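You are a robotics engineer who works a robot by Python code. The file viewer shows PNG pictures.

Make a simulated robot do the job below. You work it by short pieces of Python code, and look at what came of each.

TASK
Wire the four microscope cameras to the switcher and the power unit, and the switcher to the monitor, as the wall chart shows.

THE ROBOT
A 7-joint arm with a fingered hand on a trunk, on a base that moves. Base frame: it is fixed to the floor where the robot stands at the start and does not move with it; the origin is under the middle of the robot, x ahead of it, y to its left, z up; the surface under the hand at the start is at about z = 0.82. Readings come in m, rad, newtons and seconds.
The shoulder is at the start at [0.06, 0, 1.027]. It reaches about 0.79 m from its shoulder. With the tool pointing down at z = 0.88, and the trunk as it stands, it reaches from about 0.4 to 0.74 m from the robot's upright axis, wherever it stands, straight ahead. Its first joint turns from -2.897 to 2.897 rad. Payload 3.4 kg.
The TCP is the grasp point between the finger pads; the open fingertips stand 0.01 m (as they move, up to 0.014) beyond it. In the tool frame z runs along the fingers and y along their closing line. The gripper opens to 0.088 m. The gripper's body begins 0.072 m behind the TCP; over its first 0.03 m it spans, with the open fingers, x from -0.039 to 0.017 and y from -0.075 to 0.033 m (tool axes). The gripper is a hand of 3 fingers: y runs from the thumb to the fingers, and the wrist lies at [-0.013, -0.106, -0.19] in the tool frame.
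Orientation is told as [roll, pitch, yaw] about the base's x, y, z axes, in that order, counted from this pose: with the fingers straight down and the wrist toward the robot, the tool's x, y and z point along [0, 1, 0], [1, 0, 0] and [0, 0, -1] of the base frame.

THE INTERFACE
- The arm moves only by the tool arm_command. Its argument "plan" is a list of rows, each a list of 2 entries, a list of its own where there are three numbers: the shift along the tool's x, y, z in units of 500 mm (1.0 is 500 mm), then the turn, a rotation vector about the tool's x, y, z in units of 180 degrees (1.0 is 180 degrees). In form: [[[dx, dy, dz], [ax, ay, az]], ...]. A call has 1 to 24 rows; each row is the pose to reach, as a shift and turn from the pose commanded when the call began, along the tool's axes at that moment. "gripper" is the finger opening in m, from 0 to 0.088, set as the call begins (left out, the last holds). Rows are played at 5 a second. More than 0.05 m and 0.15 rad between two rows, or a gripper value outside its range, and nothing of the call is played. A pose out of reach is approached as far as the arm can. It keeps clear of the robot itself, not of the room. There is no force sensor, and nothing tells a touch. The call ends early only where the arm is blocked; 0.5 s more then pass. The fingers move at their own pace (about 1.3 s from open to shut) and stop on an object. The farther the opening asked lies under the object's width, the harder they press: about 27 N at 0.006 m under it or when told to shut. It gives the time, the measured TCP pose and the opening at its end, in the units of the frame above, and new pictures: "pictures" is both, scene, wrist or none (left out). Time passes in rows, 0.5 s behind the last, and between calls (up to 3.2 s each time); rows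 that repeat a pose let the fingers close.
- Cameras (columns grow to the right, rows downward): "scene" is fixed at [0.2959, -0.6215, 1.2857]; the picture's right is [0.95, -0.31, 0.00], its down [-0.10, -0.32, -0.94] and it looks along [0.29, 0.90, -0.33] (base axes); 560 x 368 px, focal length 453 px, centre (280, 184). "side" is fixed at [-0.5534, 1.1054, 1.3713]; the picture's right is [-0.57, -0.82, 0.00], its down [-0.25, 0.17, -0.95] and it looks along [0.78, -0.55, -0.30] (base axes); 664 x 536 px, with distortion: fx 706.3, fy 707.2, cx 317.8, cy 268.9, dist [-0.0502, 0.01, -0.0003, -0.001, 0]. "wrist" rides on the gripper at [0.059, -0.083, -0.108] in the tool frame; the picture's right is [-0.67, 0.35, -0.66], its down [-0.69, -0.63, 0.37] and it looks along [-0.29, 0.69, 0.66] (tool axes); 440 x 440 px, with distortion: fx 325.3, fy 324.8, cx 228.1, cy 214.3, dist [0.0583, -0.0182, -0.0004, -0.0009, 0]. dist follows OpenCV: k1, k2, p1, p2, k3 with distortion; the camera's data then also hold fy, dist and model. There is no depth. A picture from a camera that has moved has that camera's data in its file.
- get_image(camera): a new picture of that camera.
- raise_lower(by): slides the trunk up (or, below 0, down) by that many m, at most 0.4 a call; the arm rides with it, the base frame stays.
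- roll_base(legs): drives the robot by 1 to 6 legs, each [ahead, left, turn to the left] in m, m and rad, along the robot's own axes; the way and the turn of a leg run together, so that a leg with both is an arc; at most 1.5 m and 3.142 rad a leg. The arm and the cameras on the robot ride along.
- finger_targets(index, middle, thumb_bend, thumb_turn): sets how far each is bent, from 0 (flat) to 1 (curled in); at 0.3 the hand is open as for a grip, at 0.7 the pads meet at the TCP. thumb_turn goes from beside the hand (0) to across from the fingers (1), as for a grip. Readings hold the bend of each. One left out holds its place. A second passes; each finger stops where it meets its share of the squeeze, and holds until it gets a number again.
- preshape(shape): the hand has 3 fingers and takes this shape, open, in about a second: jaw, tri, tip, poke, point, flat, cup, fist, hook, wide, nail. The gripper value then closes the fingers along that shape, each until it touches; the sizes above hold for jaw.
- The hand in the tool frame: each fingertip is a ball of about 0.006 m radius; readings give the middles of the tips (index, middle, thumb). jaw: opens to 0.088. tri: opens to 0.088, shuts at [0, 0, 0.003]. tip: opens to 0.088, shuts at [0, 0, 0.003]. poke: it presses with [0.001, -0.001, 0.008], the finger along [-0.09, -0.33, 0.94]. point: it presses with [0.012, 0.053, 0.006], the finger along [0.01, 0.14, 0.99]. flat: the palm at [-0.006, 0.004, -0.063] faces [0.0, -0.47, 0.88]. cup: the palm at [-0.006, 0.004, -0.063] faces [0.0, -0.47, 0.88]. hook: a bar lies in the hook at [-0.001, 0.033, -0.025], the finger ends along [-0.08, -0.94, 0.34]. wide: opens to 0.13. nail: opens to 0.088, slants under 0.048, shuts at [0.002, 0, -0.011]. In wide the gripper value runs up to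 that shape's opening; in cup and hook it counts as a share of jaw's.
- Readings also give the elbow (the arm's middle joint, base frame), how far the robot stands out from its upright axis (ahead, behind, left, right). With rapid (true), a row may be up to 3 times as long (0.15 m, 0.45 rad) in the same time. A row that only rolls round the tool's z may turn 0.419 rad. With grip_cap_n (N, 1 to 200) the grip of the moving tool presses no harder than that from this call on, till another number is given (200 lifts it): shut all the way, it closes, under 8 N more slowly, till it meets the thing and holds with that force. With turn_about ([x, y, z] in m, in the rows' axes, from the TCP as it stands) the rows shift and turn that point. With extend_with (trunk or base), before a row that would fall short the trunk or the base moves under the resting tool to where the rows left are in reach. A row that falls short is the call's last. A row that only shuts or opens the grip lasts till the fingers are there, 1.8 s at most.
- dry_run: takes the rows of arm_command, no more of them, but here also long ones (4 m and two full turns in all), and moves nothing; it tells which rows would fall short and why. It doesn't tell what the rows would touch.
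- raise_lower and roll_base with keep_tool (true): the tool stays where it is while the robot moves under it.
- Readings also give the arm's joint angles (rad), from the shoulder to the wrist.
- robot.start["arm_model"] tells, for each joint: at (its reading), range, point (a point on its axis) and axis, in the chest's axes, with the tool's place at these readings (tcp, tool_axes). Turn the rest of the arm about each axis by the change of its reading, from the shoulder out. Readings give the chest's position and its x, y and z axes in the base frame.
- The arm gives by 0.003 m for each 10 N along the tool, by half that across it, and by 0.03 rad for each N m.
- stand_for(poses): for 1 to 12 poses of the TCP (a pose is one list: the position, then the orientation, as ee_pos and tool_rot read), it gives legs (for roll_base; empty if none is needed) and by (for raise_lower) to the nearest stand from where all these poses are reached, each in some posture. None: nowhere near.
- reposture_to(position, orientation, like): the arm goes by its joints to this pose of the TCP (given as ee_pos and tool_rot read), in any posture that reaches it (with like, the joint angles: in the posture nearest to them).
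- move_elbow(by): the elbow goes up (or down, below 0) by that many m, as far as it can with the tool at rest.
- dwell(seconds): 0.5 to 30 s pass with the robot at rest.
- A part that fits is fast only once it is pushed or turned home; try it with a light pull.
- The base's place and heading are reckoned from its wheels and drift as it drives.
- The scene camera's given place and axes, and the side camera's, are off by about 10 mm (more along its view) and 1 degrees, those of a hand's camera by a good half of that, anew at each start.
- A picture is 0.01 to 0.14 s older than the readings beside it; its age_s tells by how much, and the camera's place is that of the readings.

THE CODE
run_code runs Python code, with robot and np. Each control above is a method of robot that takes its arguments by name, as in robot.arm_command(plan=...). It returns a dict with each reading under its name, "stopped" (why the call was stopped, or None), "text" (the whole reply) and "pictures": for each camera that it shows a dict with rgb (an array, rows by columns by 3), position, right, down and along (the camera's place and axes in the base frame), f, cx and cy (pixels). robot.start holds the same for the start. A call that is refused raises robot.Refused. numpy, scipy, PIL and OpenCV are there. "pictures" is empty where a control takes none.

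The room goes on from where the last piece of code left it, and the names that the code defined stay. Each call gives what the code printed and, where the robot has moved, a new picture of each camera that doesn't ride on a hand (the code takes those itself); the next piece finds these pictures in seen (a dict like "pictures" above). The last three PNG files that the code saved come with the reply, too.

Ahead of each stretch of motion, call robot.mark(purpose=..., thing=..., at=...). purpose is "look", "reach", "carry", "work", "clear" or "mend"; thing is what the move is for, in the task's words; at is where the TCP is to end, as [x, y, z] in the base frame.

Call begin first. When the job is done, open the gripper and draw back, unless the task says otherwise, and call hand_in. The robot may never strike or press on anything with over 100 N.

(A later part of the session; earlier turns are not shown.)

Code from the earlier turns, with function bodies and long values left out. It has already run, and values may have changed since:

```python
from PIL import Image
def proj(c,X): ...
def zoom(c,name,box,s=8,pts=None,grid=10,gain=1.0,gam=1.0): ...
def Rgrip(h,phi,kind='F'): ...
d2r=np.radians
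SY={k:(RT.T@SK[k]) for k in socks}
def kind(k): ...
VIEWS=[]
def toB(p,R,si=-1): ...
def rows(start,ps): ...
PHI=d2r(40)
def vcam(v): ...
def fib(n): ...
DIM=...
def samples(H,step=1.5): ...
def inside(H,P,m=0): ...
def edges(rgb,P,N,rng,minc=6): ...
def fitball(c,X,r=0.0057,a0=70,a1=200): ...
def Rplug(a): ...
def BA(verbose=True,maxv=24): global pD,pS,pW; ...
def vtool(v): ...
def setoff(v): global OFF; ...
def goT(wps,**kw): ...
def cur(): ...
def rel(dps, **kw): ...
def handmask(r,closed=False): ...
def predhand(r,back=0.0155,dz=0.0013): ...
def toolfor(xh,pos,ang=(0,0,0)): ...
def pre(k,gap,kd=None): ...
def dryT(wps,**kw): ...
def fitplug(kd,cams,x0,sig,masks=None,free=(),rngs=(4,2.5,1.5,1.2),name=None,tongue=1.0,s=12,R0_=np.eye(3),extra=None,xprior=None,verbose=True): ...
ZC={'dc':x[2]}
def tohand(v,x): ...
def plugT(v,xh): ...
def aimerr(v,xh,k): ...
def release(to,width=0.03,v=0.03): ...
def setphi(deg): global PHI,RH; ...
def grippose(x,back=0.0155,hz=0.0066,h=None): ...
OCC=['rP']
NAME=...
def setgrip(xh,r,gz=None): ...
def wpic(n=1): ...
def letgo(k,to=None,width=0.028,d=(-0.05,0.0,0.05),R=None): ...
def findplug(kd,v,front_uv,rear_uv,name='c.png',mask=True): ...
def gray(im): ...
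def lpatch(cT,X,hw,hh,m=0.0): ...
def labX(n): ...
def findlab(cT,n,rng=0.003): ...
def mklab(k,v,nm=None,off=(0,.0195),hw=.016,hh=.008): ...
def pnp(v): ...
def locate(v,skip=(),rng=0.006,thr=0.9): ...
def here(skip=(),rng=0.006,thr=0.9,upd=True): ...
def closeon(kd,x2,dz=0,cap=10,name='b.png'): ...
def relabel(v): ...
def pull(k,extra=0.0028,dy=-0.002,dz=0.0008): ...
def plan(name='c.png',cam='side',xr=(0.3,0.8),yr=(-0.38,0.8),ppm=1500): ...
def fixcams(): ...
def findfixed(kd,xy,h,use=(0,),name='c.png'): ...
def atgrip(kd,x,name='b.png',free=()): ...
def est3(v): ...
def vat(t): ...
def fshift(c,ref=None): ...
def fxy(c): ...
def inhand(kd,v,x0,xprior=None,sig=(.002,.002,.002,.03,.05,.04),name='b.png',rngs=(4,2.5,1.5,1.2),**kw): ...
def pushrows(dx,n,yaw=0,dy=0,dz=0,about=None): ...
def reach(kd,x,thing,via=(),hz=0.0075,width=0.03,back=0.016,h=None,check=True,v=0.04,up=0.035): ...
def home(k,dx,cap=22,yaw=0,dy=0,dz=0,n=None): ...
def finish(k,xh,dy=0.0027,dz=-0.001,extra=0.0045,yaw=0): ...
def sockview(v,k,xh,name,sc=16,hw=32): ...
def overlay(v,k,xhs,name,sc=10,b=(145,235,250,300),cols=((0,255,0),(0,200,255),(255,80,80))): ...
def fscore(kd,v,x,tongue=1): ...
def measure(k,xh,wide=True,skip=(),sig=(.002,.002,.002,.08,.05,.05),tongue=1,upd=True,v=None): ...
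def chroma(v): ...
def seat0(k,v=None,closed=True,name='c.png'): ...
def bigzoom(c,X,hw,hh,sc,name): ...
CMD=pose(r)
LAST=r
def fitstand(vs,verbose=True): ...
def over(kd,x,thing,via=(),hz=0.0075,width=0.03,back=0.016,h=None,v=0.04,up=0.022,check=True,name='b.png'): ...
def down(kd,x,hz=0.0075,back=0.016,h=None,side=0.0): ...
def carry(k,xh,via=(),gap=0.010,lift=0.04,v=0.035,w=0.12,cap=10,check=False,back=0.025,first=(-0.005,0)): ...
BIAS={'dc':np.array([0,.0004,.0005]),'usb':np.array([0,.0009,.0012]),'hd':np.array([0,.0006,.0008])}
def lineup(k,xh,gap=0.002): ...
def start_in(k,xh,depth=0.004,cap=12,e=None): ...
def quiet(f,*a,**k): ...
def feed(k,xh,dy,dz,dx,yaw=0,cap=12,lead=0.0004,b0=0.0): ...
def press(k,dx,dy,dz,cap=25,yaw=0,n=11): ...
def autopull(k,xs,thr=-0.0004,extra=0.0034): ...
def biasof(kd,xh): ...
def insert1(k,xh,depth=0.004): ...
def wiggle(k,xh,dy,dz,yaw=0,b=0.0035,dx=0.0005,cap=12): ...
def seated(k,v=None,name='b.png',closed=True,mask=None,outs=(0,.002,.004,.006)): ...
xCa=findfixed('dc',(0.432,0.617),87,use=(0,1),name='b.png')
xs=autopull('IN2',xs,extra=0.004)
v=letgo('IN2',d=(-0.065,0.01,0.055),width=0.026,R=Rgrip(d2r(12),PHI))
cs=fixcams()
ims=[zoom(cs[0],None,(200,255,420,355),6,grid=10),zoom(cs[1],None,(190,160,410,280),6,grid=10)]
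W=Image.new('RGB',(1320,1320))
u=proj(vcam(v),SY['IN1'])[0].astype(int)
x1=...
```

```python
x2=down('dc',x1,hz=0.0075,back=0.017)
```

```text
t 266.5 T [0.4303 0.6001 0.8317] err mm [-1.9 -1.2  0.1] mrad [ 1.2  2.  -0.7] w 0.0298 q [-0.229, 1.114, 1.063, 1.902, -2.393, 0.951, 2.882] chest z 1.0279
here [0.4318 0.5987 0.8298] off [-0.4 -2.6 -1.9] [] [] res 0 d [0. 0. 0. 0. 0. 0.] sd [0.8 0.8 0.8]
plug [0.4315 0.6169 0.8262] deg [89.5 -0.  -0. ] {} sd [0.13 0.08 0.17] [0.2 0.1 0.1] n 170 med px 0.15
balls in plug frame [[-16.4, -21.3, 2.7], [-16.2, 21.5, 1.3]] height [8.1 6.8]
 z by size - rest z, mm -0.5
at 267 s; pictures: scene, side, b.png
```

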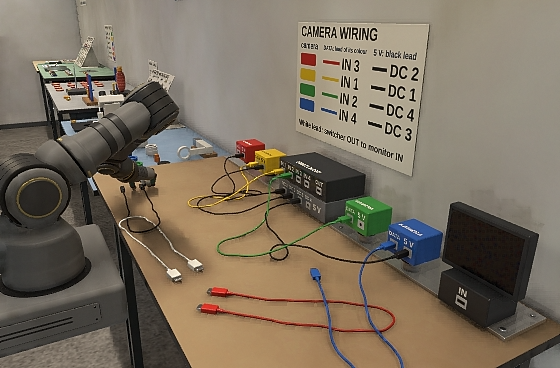

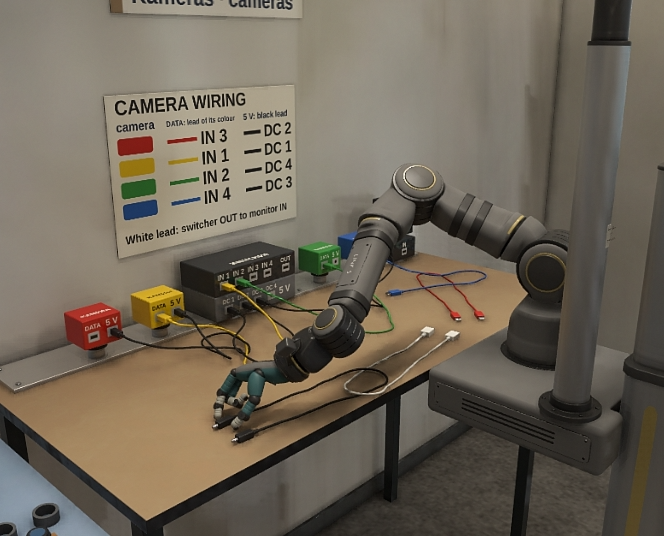

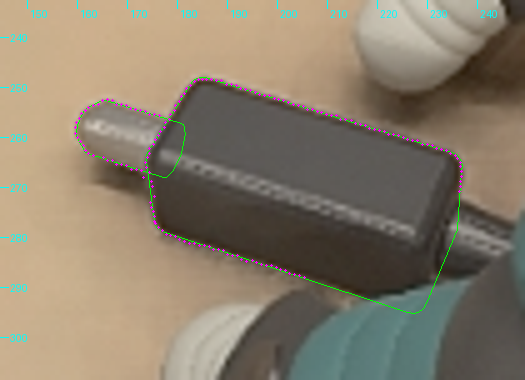

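```python
xh=closeon('dc',x2,-0.0003,cap=10);b=biasof('dc',xh)
assert abs(xh[3])<0.2 and LAST['width']>0.004
OFF=(np.array([-.0002,-.0014,-.002]),np.eye(3));xc=xh.copy();xc[4]=d2r(-2);xc[3]*=0.5
via=[(np.array([0.54,0.50,0.935]),Rgrip(d2r(58),PHI)),(np.array([0.63,0.34,0.95]),Rgrip(d2r(25),PHI)),(np.array([0.675,0.20,0.915]),Rgrip(d2r(3),PHI))]
carry('DC4',xc,via,check=True,lift=0.05,back=0.013,first=(0.01,-0.01))
```

```text
t 268.3 T [0.4319 0.6012 0.8296] err mm [-0.3 -0.1 -1.7] mrad [ 4.2  3.  -1.7] w 0.0094 q [-0.227, 1.115, 1.061, 1.904, -2.395, 0.951, 2.885] chest z 1.0277
[[0.0004, 0.0099, 0.0028], [-0.0075, -0.003, -0.0453], [0.0002, -0.011, 0.002]] [1.9 0.  1.3]
here [0.4317 0.5981 0.8308] off [-0.4 -2.6 -1.9] [] [] res 0 d [0. 0. 0. 0. 0. 0.] sd [0.8 0.8 0.8]
plug [0.4316 0.6176 0.8263] deg [91.6 -0.   1.1] {} sd [0.11 0.09 0.15] [0.5 0.5 1.2] n 117 med px 0.15
 in hand [ 0.0115 -0.0002  0.0164] [ 1.8 -0.1  1. ] balls [[-17.7, -9.5, 2.9], [-17.7, 11.4, 3.0]] {'g': array([-0.0177,  0.    ,  0.0029]), 'z': np.float64(0.002433856303040813)}
 bias tip [-0.53  0.73  1.08] face [-0.53  0.81  1.13] deg [-0.5  0.3 -0.5]
19 every row is in reach
fingertips at the last pose, as now bent (base frame): [[0.675, 0.327, 0.855], [0.637, 0.333, 0.886], [0.67, 0.346, 0.854]]
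at 268 s; pictures: scene, side, b.png
```

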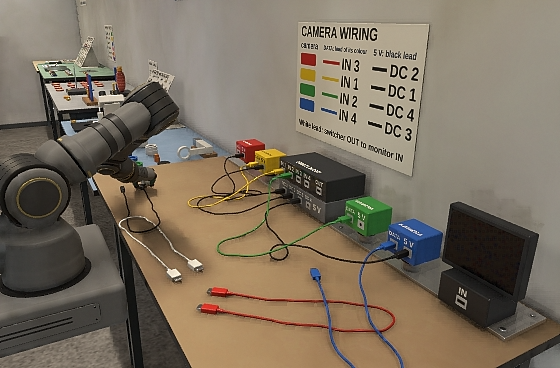

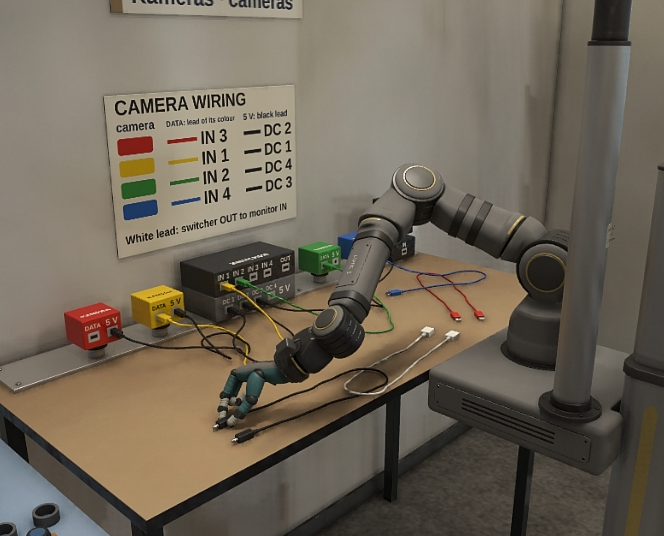

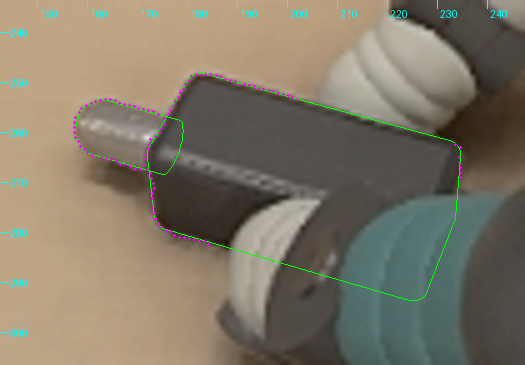

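```python
xc[:3]=[0.0128,-0.0009,0.0153]
r=carry('DC4',xc,via,lift=0.05,back=0.013,first=(0.01,-0.01),cap=15)
xh=measure('DC4',xc)
```

```text
t 272.9 T [0.7216 0.2082 0.8556] err mm [ 0.2 -0.7 -0.1] mrad [-4.1 -1.5  0.2] w 0.0085 q [0.281, 1.323, 1.189, 1.407, -2.105, 1.639, 2.967] chest z 1.0258
[[0.0004, 0.0099, 0.0028], [-0.0074, -0.0012, -0.049], [0.001, -0.0117, 0.0021]] [0.1 0.  2.4]
here [0.7223 0.2063 0.8547] off [ 1.  -2.6 -1. ] ['IN4', 'OUT', 'DC4'] ['LIN4', 'LOUT', 'LDC3', 'LDC4', 'L5V'] res 0.14 d [ 0.4  0.8  0.6  0.2 -0.7  0.7] sd [0.13 0.13 0.1 ]
 scores [0.8 0.8 0.8]
plug [ 0.013  -0.0013  0.0148] deg [ 1.8 -1.9  1. ] {} sd [0.1  0.16 0.23] [0.5 0.7 1.3] n 122 med px 0.12
 balls in plug [[-17.7, -10.6, 1.2], [-17.0, 11.0, 1.7]] y img -0.40 read -0.90 [0.96 0.96] prior res [-0.09]
 tip - socket mm [-8.96 -0.64  1.55] plug deg [ 1.   0.1 -0.1]
at 273 s; pictures: scene, side, b.png, a.png
```

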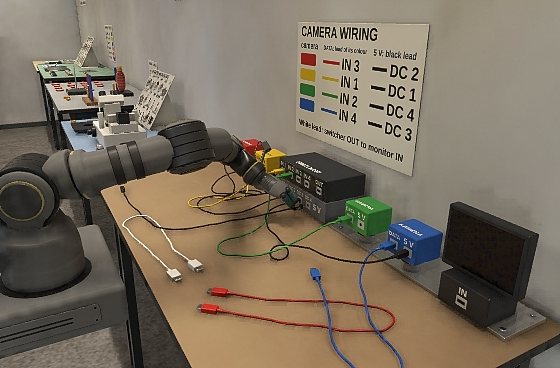

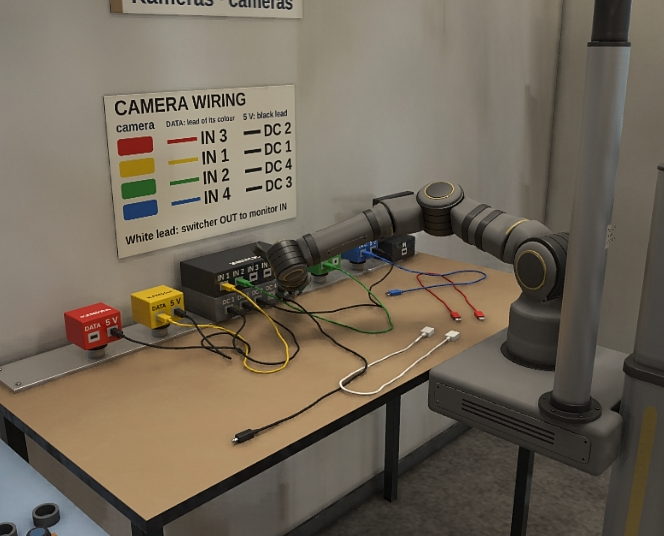

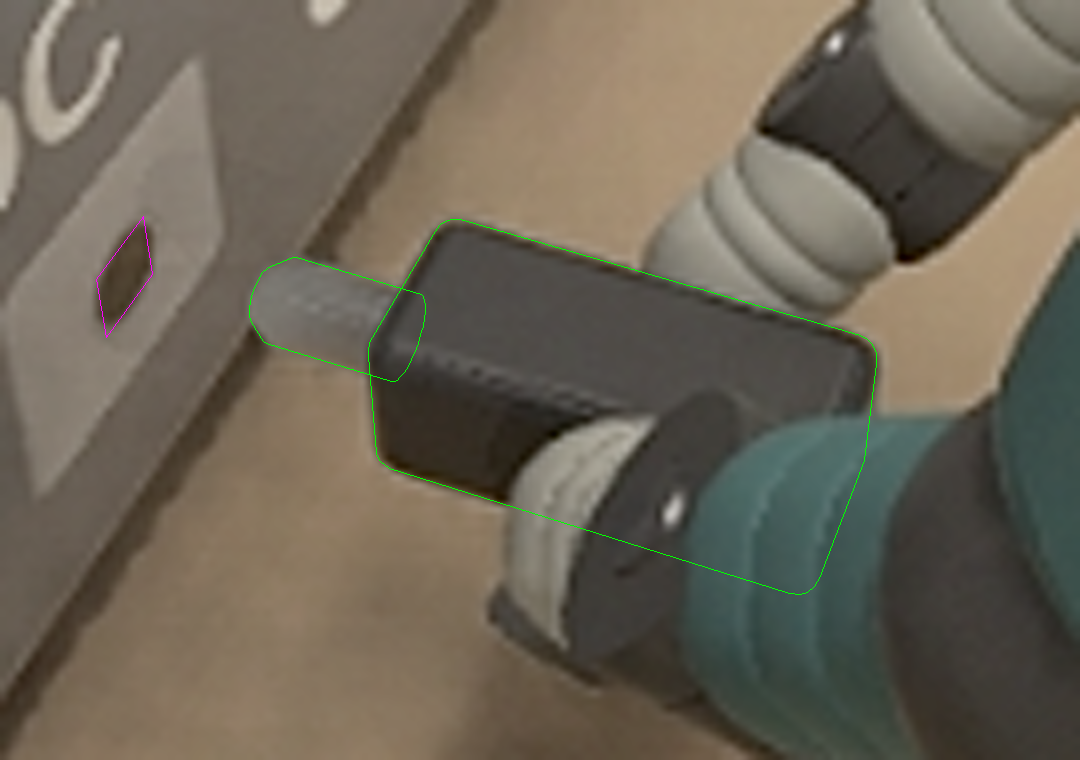

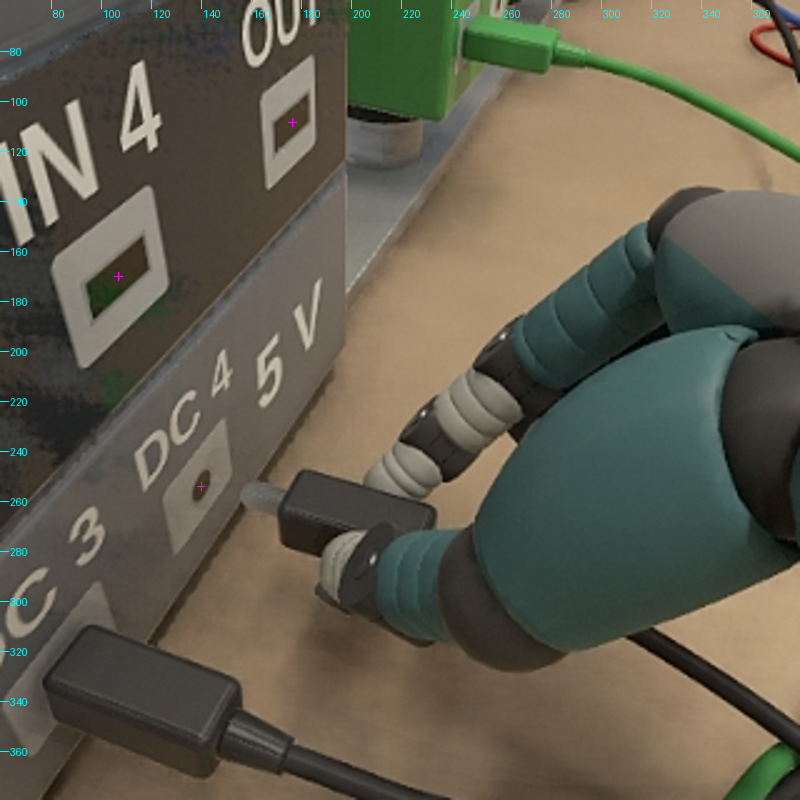

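```python
def insert1(k,xh,depth=0.004,cap=15):
    x2=lineup(k,xh);e=aimerr(VIEWS[-1],x2,k)-BIAS[kind(k)];e0=aimerr(VIEWS[-1],xh,k)-BIAS[kind(k)]
    if np.hypot(e[1],e[2])<0.003 and np.linalg.norm(e-e0)<0.0009:
        e=(e+e0)/2;return feed(k,x2,-e[1],-e[2],depth-e[0],b0=0.0002,cap=cap,lead=0.0002)
    print('NOT STARTED');return x2
BIAS['dc']=np.zeros(3);dryT([toolfor(xh,SY['DC4']+[0.007,0.003,0])]);xh=insert1('DC4',xh)
```

```text
1 every row is in reach
fingertips at the last pose, as now bent (base frame): [[0.699, 0.335, 0.851], [0.658, 0.339, 0.886], [0.695, 0.354, 0.852]]
t 274.2 T [0.7295 0.2082 0.8535] err mm [ 1.2 -1.8 -0.5] mrad [ 1.2 -4.4  0.3] w 0.0086 q [0.255, 1.337, 1.182, 1.351, -2.105, 1.63, 2.962] chest z 1.0258
[[0.0004, 0.0099, 0.0028], [-0.0074, -0.0012, -0.049], [0.001, -0.0117, 0.0021]]
here [0.7294 0.2076 0.8526] off [ 1.1 -2.4 -1.4] ['IN3', 'IN4', 'OUT'] ['LIN4', 'LOUT', 'LDC3', 'LDC4', 'L5V'] res 0.46 d [ 1.1  0.2 -0.4 -0.1 -0.7  1.1] sd [0.13 0.11 0.1 ]
 scores [0.74 0.75 0.75]
plug [ 0.0126 -0.001   0.0149] deg [ 0.8 -1.6  1.5] {} sd [0.1  0.15 0.2 ] [0.4 0.6 0.9] n 118 med px 0.15
 balls in plug [[-17.3, -10.6, 1.6], [-17.0, 11.0, 1.9]] y img -0.44 read -0.90 [0.95 0.96] prior res [-0.04]
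 tip - socket mm [-2.16 -0.24 -0.7 ] plug deg [-1.   0.   0.6]
 tip - socket mm [-2.16 -0.24 -0.7 ] plug deg [-1.   0.   0.6]
 tip - socket mm [-1.89  0.27 -0.34] plug deg [ 0.1 -0.2  0.2]
t 275.6 T [0.734  0.2085 0.8532] err mm [-0.3 -1.7 -1.3] mrad [ 1.3 -2.4  2.3] w 0.0088 q [0.241, 1.342, 1.178, 1.321, -2.103, 1.621, 2.946] chest z 1.0258
[[0.0004, 0.0099, 0.0028], [-0.0074, -0.0012, -0.049], [0.0002, -0.0113, 0.0017]]
here [0.7338 0.2078 0.8532] off [ 1.1 -2.4 -1.4] ['IN3', 'IN4', 'OUT'] ['LIN4', 'LOUT', 'LDC3', 'LDC4', 'L5V'] res 0.25 d [ 1.3  0.8 -1.3  0.2 -0.  -0.3] sd [0.12 0.1  0.09]
 scores [0.81 0.81 0.81]
plug [ 0.0122 -0.001   0.0143] deg [ 0.5 -1.2  0.9] {} sd [0.16 0.23 0.29] [0.7 1.  1.3] n 83 med px 0.14
 balls in plug [[-16.5, -10.7, 1.2], [-17.2, 10.5, 1.6]] y img -0.72 read -0.70 [0.95 0.95] prior res [-0.08]
 tip - socket mm [ 1.5  -0.07 -0.08] plug deg [-1.3  0.4  0. ]
 give [-1.6  0.   0.1]
at 276 s; pictures: scene, side, b.png, a.png
```

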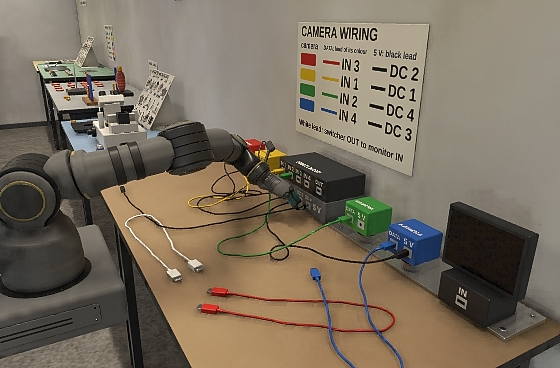

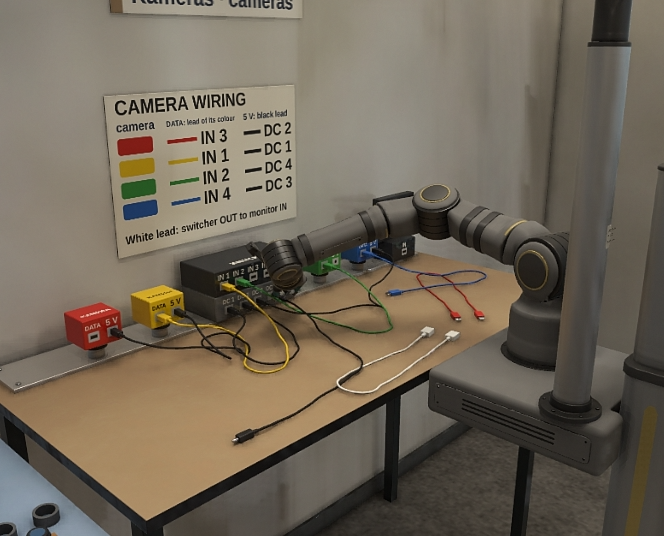

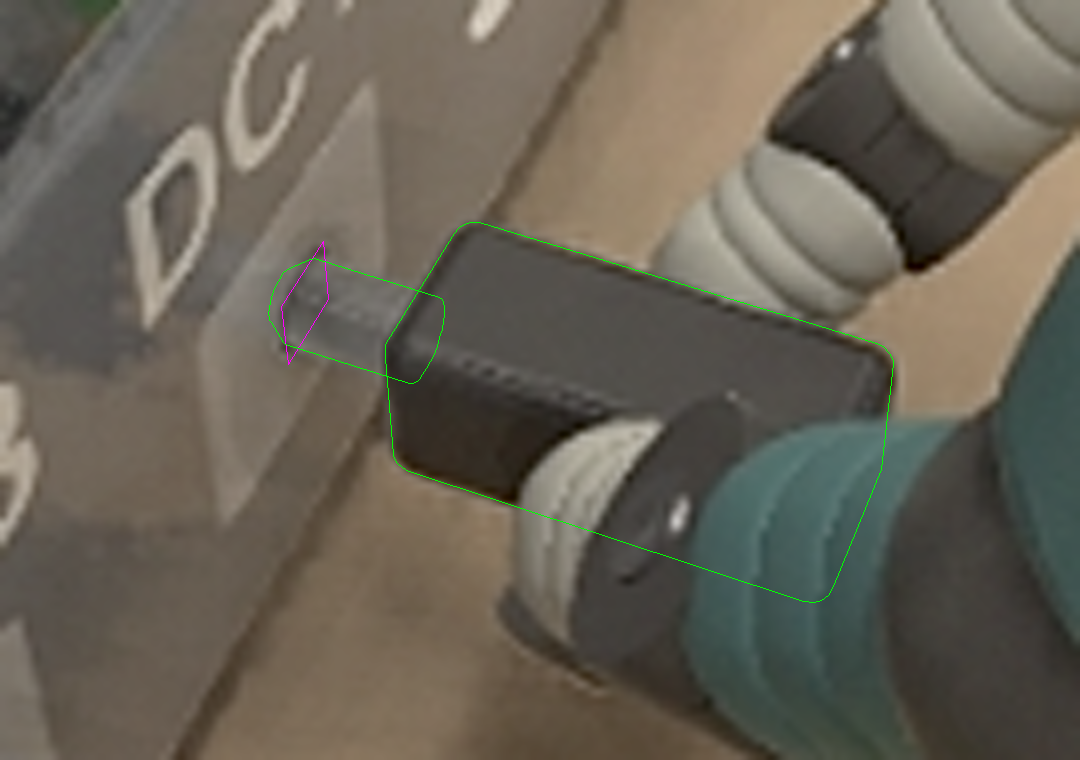

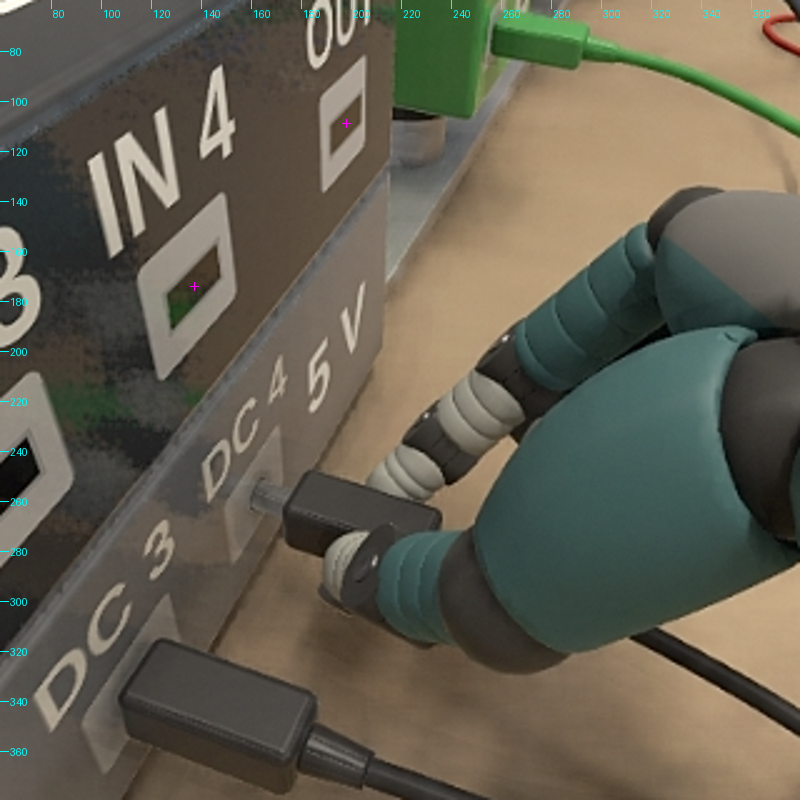

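```python
import inspect
print(OCC, BIAS, DIM, ZC)
print(cur())
```

```text
['rP', 'yD', 'DC2', 'yP', 'DC1', 'IN1', 'DC3', 'bD', 'bP', 'gD', 'IN2'] {'dc': array([0., 0., 0.]), 'usb': array([ 0.    , -0.0003, -0.0003]), 'hd': array([0.    , 0.0006, 0.0008])} {'dc': {'L': 0.0273, 'W': 0.0113, 'H': 0.0116, 'r': 0.0013, 'tl': 0.0092, 'tw': 0.0053, 'th': 0.0053}, 'usb': {'L': 0.0274, 'W': 0.0156, 'H': 0.0096, 'r': 0.0012, 'tl': 0.009, 'tw': 0.0121, 'th': 0.0042}, 'hd': {'L': 0.026, 'W': 0.02, 'H': 0.011, 'r': 0.0012, 'tl': 0.009, 'tw': 0.014, 'th': 0.0045}} {'dc': np.float64(0.8264375274855122), 'usb': 0.8253}
(array([0.7354, 0.2078, 0.853 ]), array([[ 0.7621, -0.0311,  0.6467],
       [-0.0136, -0.9994, -0.0319],
       [ 0.6473,  0.0155, -0.7621]]))
at 276 s; pictures: none, as the robot has not moved
```

```python
robot.mark(purpose='work',thing='plug in: '+NAME['DC4'],at=toB(*toolfor(xh,SY['DC4']))[0].tolist())
xs=press('DC4',0.0077+0.0052,dy=0.0017,dz=-0.0011)
xs=autopull('DC4',xs,extra=0.004)
```

```text
t 278.0 T [0.7422 0.2103 0.8542] err mm [-5.  -1.6  0.8] mrad [ 0.2 -3.3 -0.7] w 0.0064 q [0.206, 1.356, 1.166, 1.244, -2.101, 1.602, 2.915] chest z 1.0266
[[0.0004, 0.0099, 0.0028], [-0.0074, -0.0012, -0.049], [-0.0002, -0.0088, 0.002]]
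here [0.7429 0.2085 0.8531] off [ 1.1 -2.4 -1.4] ['IN3', 'IN4', 'OUT'] ['LIN4', 'LOUT', 'LDC3', 'LDC4', 'L5V'] res 0.3 d [ 0.1 -0.7 -0.  -1.4  0.9  0.5] sd [0.11 0.09 0.09]
 tips - socket [[-15.3, -9.5, 1.3], [-15.7, 9.2, 1.2]] give [-5.4 -1.   1.2]
 seat DC4 face - panel mm [-0.06  0.03  0.06] deg [-1.8  0.5 -0.4] score 0.98
t 278.9 T [0.7395 0.2092 0.8547] err mm [ 1.6 -1.6  0.4] mrad [ 1.1 -6.4  2.3] w 0.007 q [0.227, 1.342, 1.166, 1.29, -2.1, 1.606, 2.937] chest z 1.0269
[[0.0008, 0.0078, 0.0035], [-0.0074, -0.0012, -0.049], [0.002, -0.0108, 0.0016]]
here [0.74   0.2076 0.8524] off [ 1.1 -2.4 -1.4] ['IN3', 'IN4', 'OUT'] ['LIN4', 'LOUT', 'LDC3', 'LDC4', 'L5V'] res 0.23 d [ 1.3 -0.  -1.2  1.  -0.2  0.9] sd [0.11 0.09 0.09]
 seat DC4 face - panel mm [-0.24  0.15  0.09] deg [-2.   0.2  0.2] score 0.99
PULLED give [ 1.1 -0.8 -0.5]
at 279 s; pictures: scene, side, a.png, b.png
```

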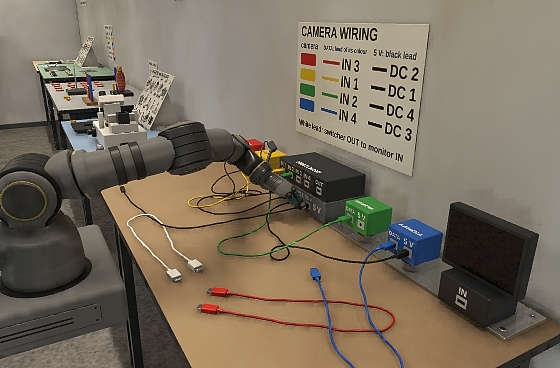

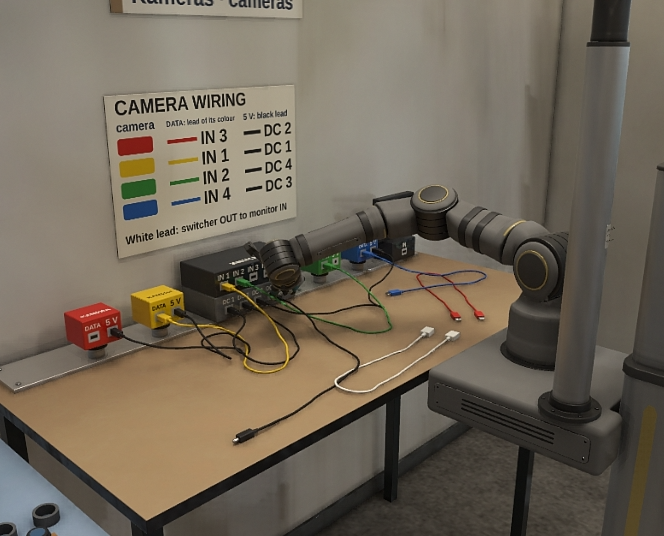

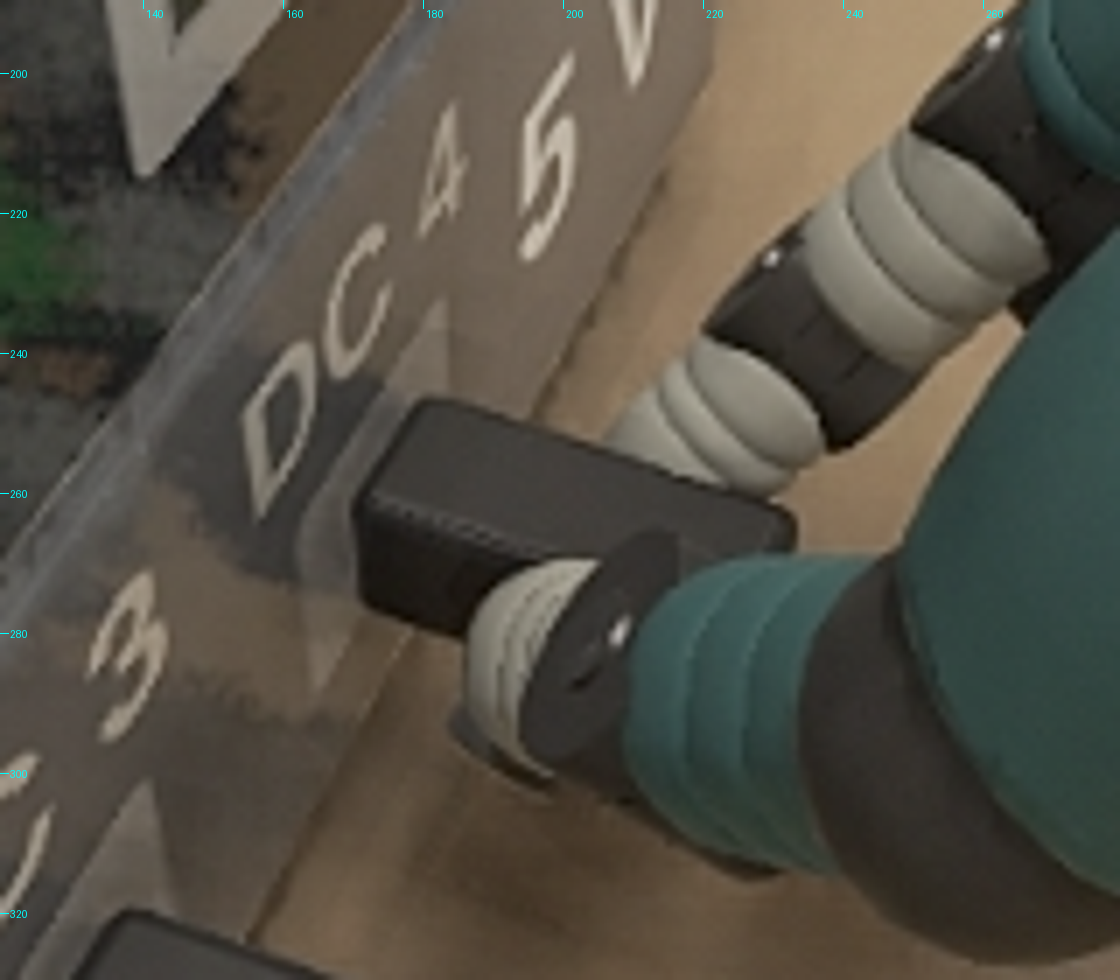

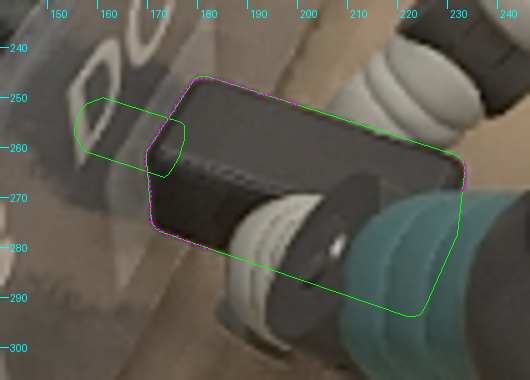

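```python
v=letgo('DC4',d=(-0.055,0,0.055),width=0.024,R=Rgrip(d2r(10),PHI))
xB2=findfixed('usb',(0.6196,-0.0355),69,use=(0,1),name='c.png')
print(xB2)
```

```text
t 281.5 T [0.6823 0.21   0.9092] err mm [-0.6 -0.9 -0.1] mrad [2.1 0.1 1.7] w 0.0232 q [0.525, 1.161, 1.328, 1.791, -2.091, 1.587, 2.951] chest z 1.028
here [0.6832 0.2082 0.9081] off [ 0.4 -2.6 -1.2] ['IN4', 'OUT', 'gP'] ['LIN4', 'LOUT', 'LDC3', 'LDC4', 'LgD', 'LgP', 'L5V'] res 0.57 d [-0.1 -0.1 -1.7  0.1 -0.3  0.2] sd [0.21 0.2  0.16]
 seat DC4 face - panel mm [-0.23  0.14  0.22] deg [-1.7 -0.2  2.9] score 0.84
plug [ 0.6199 -0.0333  0.8252] deg [71.1 -0.  -0. ] {} sd [0.55 0.78 0.18] [1.6 0.1 0.1] n 71 med px 0.15
[ 0.6199 -0.0333  0.8252  1.2408 -0.0002 -0.    ]
at 281 s; pictures: scene, side, a.png, b.png, c.png
```

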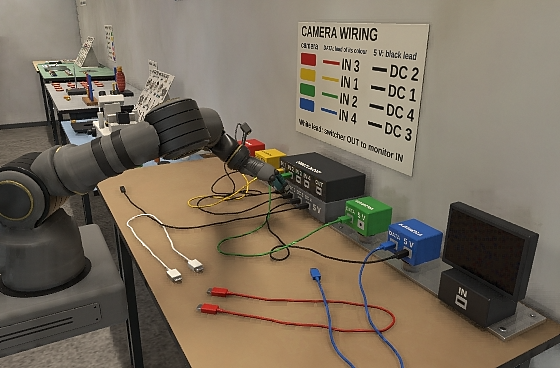

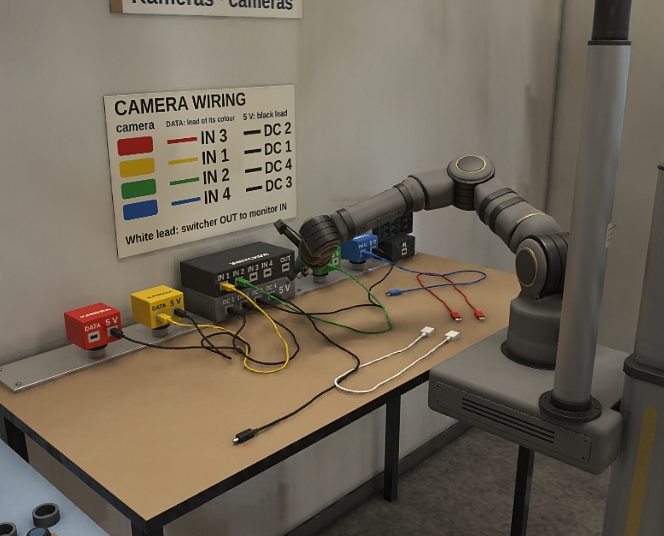

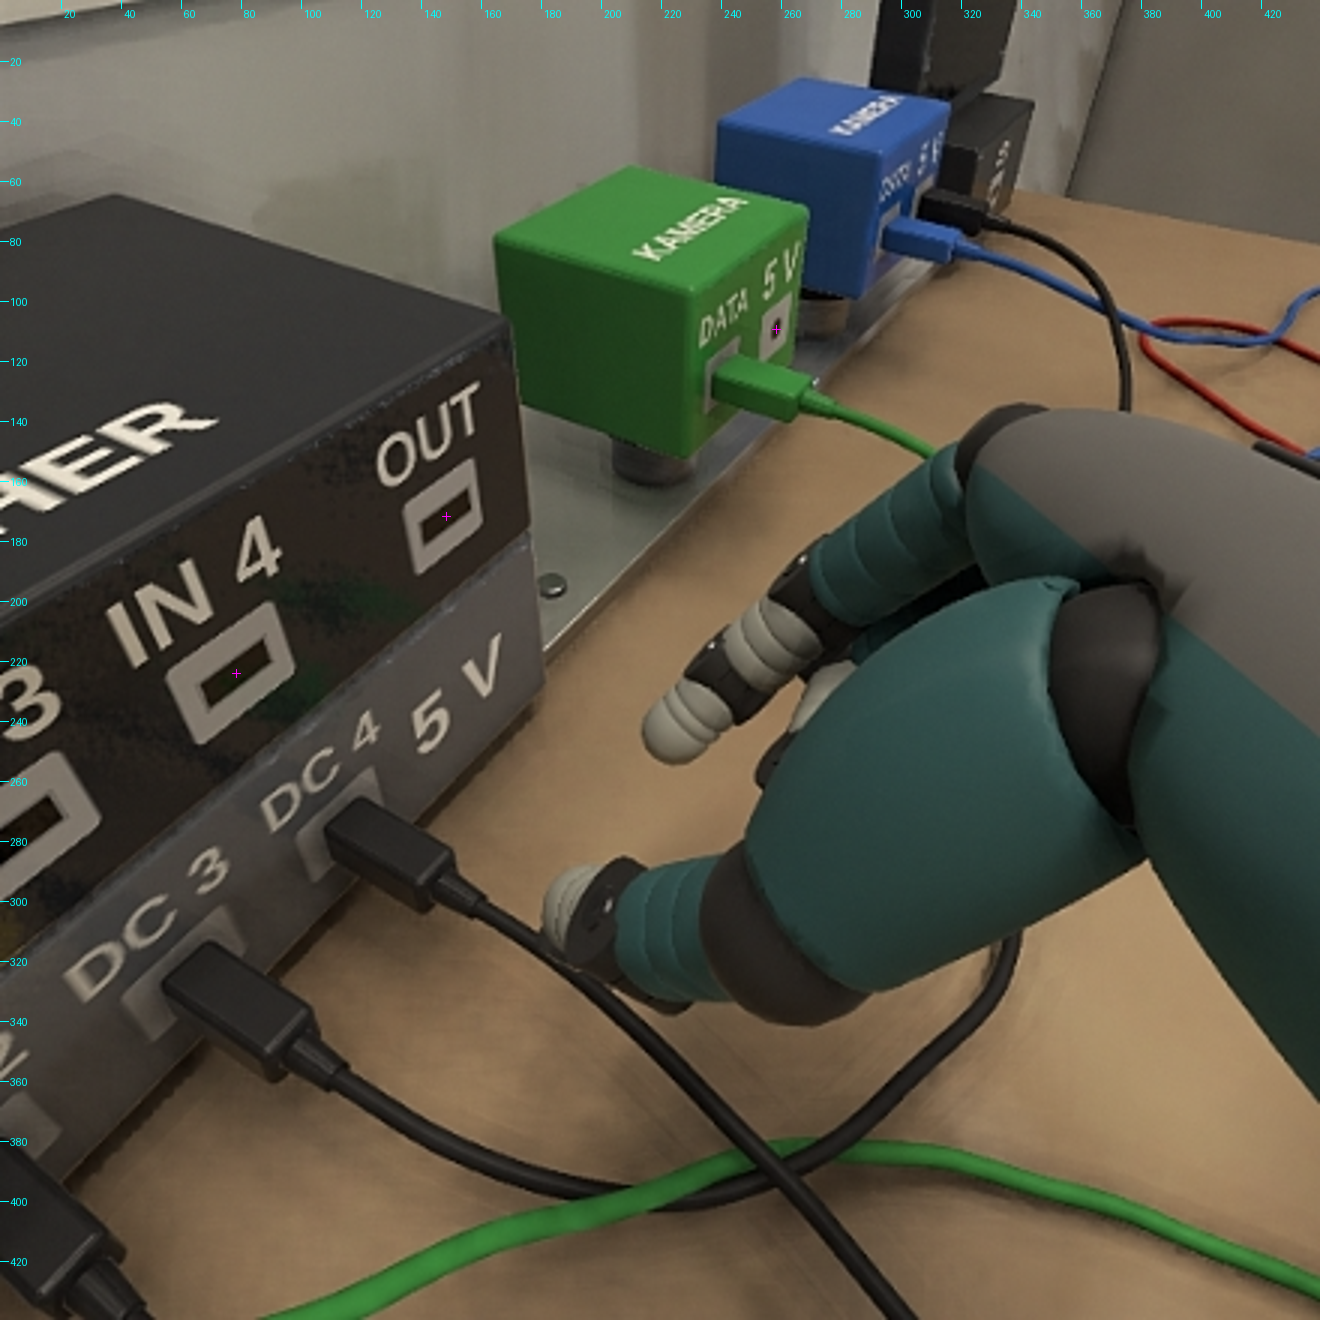

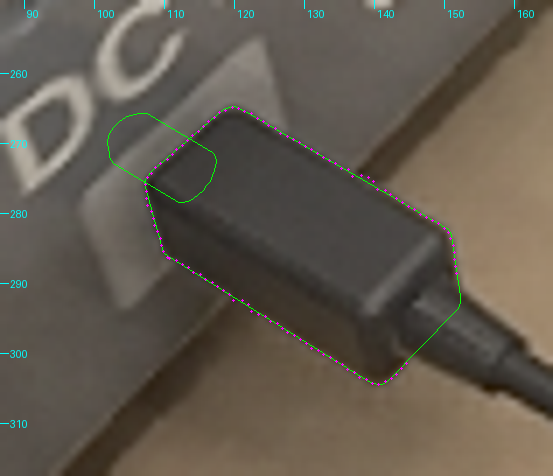

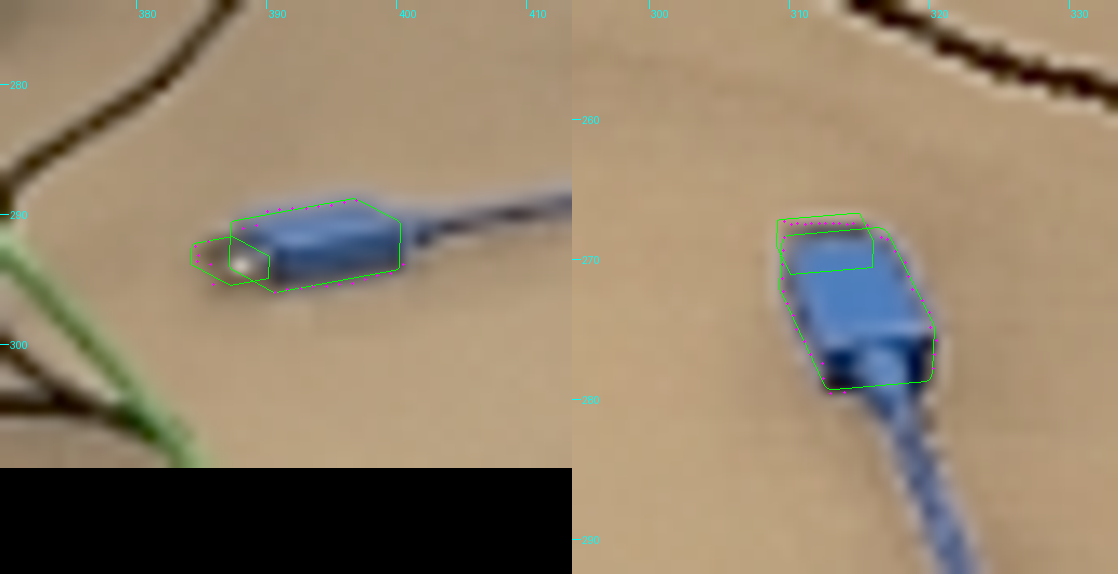

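```python
G=grippose(xB2,0.017,0.0075,None)
via=[(np.array([0.64,0.10,0.93]),Rgrip(d2r(35),PHI))]
dryT(via+[(G[0]+[0,0,0.035]-0.012*G[1][:,2],G[1]),G])
print([ (j['range']) for j in robot.start['arm_model']['joints']] if 'joints' in robot.start['arm_model'] else robot.start['arm_model'].keys())
```

```text
10 every row is in reach
fingertips at the last pose, as now bent (base frame): [[0.629, 0.062, 0.827], [0.602, 0.031, 0.855], [0.592, 0.067, 0.828]]
dict_keys(['at', 'range', 'point', 'axis', 'slides', 'tcp', 'tool_axes'])
at 281 s; pictures: scene, side
```

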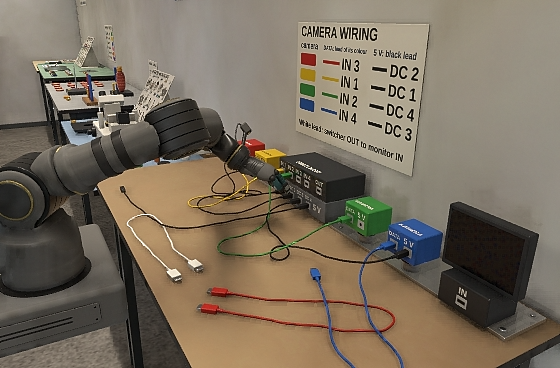

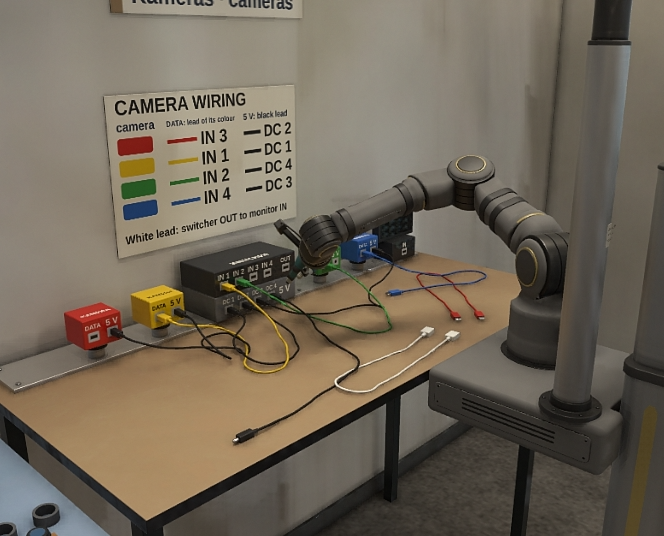

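```python
plan('c.png','scene',xr=(0.3,0.8),yr=(-0.38,0.45),ppm=1400)
print(robot.start['arm_model']['range'])
print(SY)
```

```text
[[-2.86234, 2.86234], [-1.46608, 2.05949], [-2.56563, 2.56563], [0.03491, 2.56563], [-2.86234, 2.86234], [-2.00713, 2.00713], [-3.00197, 3.00197]]
{'rD': array([0.76  , 0.6368, 0.8822]), 'rP': array([0.76  , 0.5988, 0.8822]), 'yD': array([0.76  , 0.4968, 0.8822]), 'yP': array([0.76  , 0.4588, 0.8821]), 'IN1': array([0.76  , 0.3379, 0.9051]), 'IN2': array([0.76  , 0.298 , 0.9051]), 'IN3': array([0.76  , 0.258 , 0.9051]), 'IN4': array([0.76  , 0.218 , 0.9051]), 'OUT': array([0.76  , 0.1631, 0.9051]), 'DC1': array([0.76  , 0.328 , 0.8501]), 'DC2': array([0.76  , 0.288 , 0.8501]), 'DC3': array([0.76  , 0.248 , 0.8501]), 'DC4': array([0.76  , 0.208 , 0.8501]), 'gD': array([0.76  , 0.0371, 0.8821]), 'gP': array([ 0.76  , -0.0009,  0.8822]), 'bD': array([ 0.76  , -0.103 ,  0.8822]), 'bP': array([ 0.76  , -0.141 ,  0.8822]), 'MON': array([ 0.76  , -0.2721,  0.8501])}
at 281 s; pictures: c.png
```

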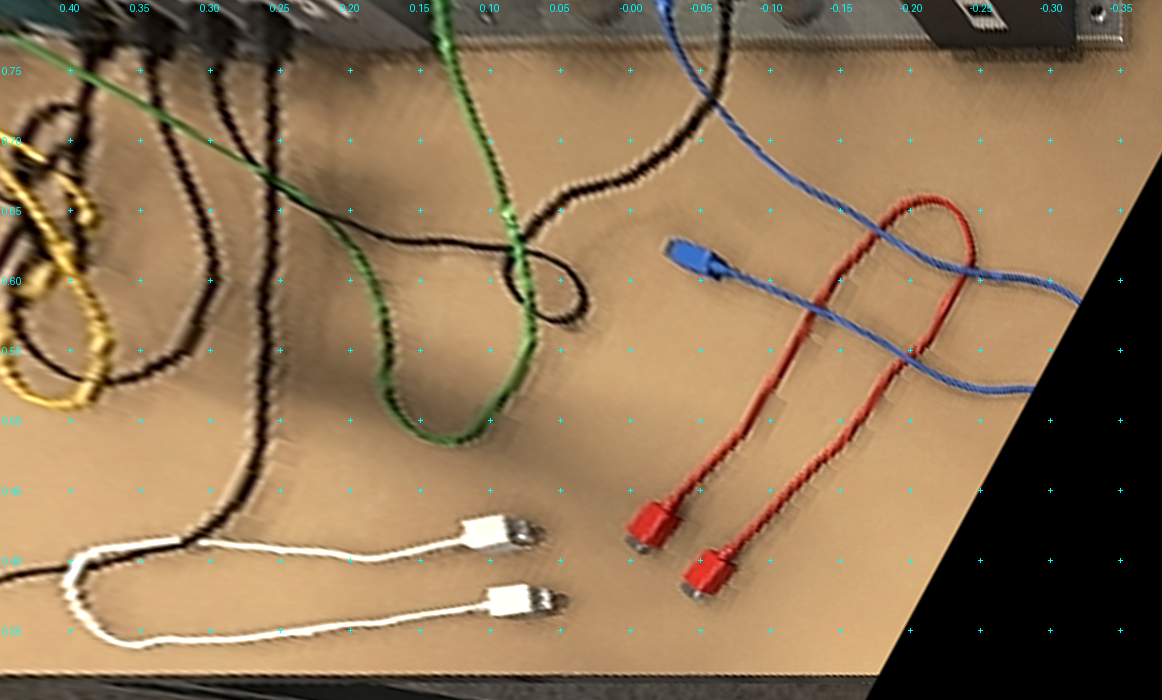

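```python
OFF=(np.array([-.0005,-.0013,-.0018]),np.eye(3))
x1=over('usb',xB2,"blue camera's DATA lead, free plug",via=[(np.array([0.63,0.06,0.925]),Rgrip(d2r(45),PHI))],width=0.028,hz=0.0075,back=0.017,up=0.024)
print(x1)
```

```text
10 every row is in reach
fingertips at the last pose, as now bent (base frame): [[0.63, 0.061, 0.828], [0.603, 0.03, 0.856], [0.594, 0.066, 0.829]]
t 284.5 T [ 0.6124 -0.0549  0.8605] err mm [-0.2  0.  -1.6] mrad [-0.4 -0.9  2.3] w 0.0263 q [1.203, 0.771, 0.599, 1.777, -2.126, -0.545, 2.047] chest z 1.0268
here [ 0.6125 -0.0563  0.8601] off [-0.  -1.4 -1.9] ['gP'] ['LgD', 'LgP', 'LbD', 'LbP'] res 0.1 d [-1.9 -0.4  0.4 -0.1  0.6  1.1] sd [0.31 0.36 0.25]
plug [ 0.6197 -0.0352  0.8252] deg [69.2 -0.   0. ] {} sd [0.15 0.06 0.2 ] [0.4 0.1 0.1] n 106 med px 0.12
[ 0.6197 -0.0352  0.8252  1.2077 -0.0002  0.    ]
at 284 s; pictures: scene, side, a.png, b.png
```

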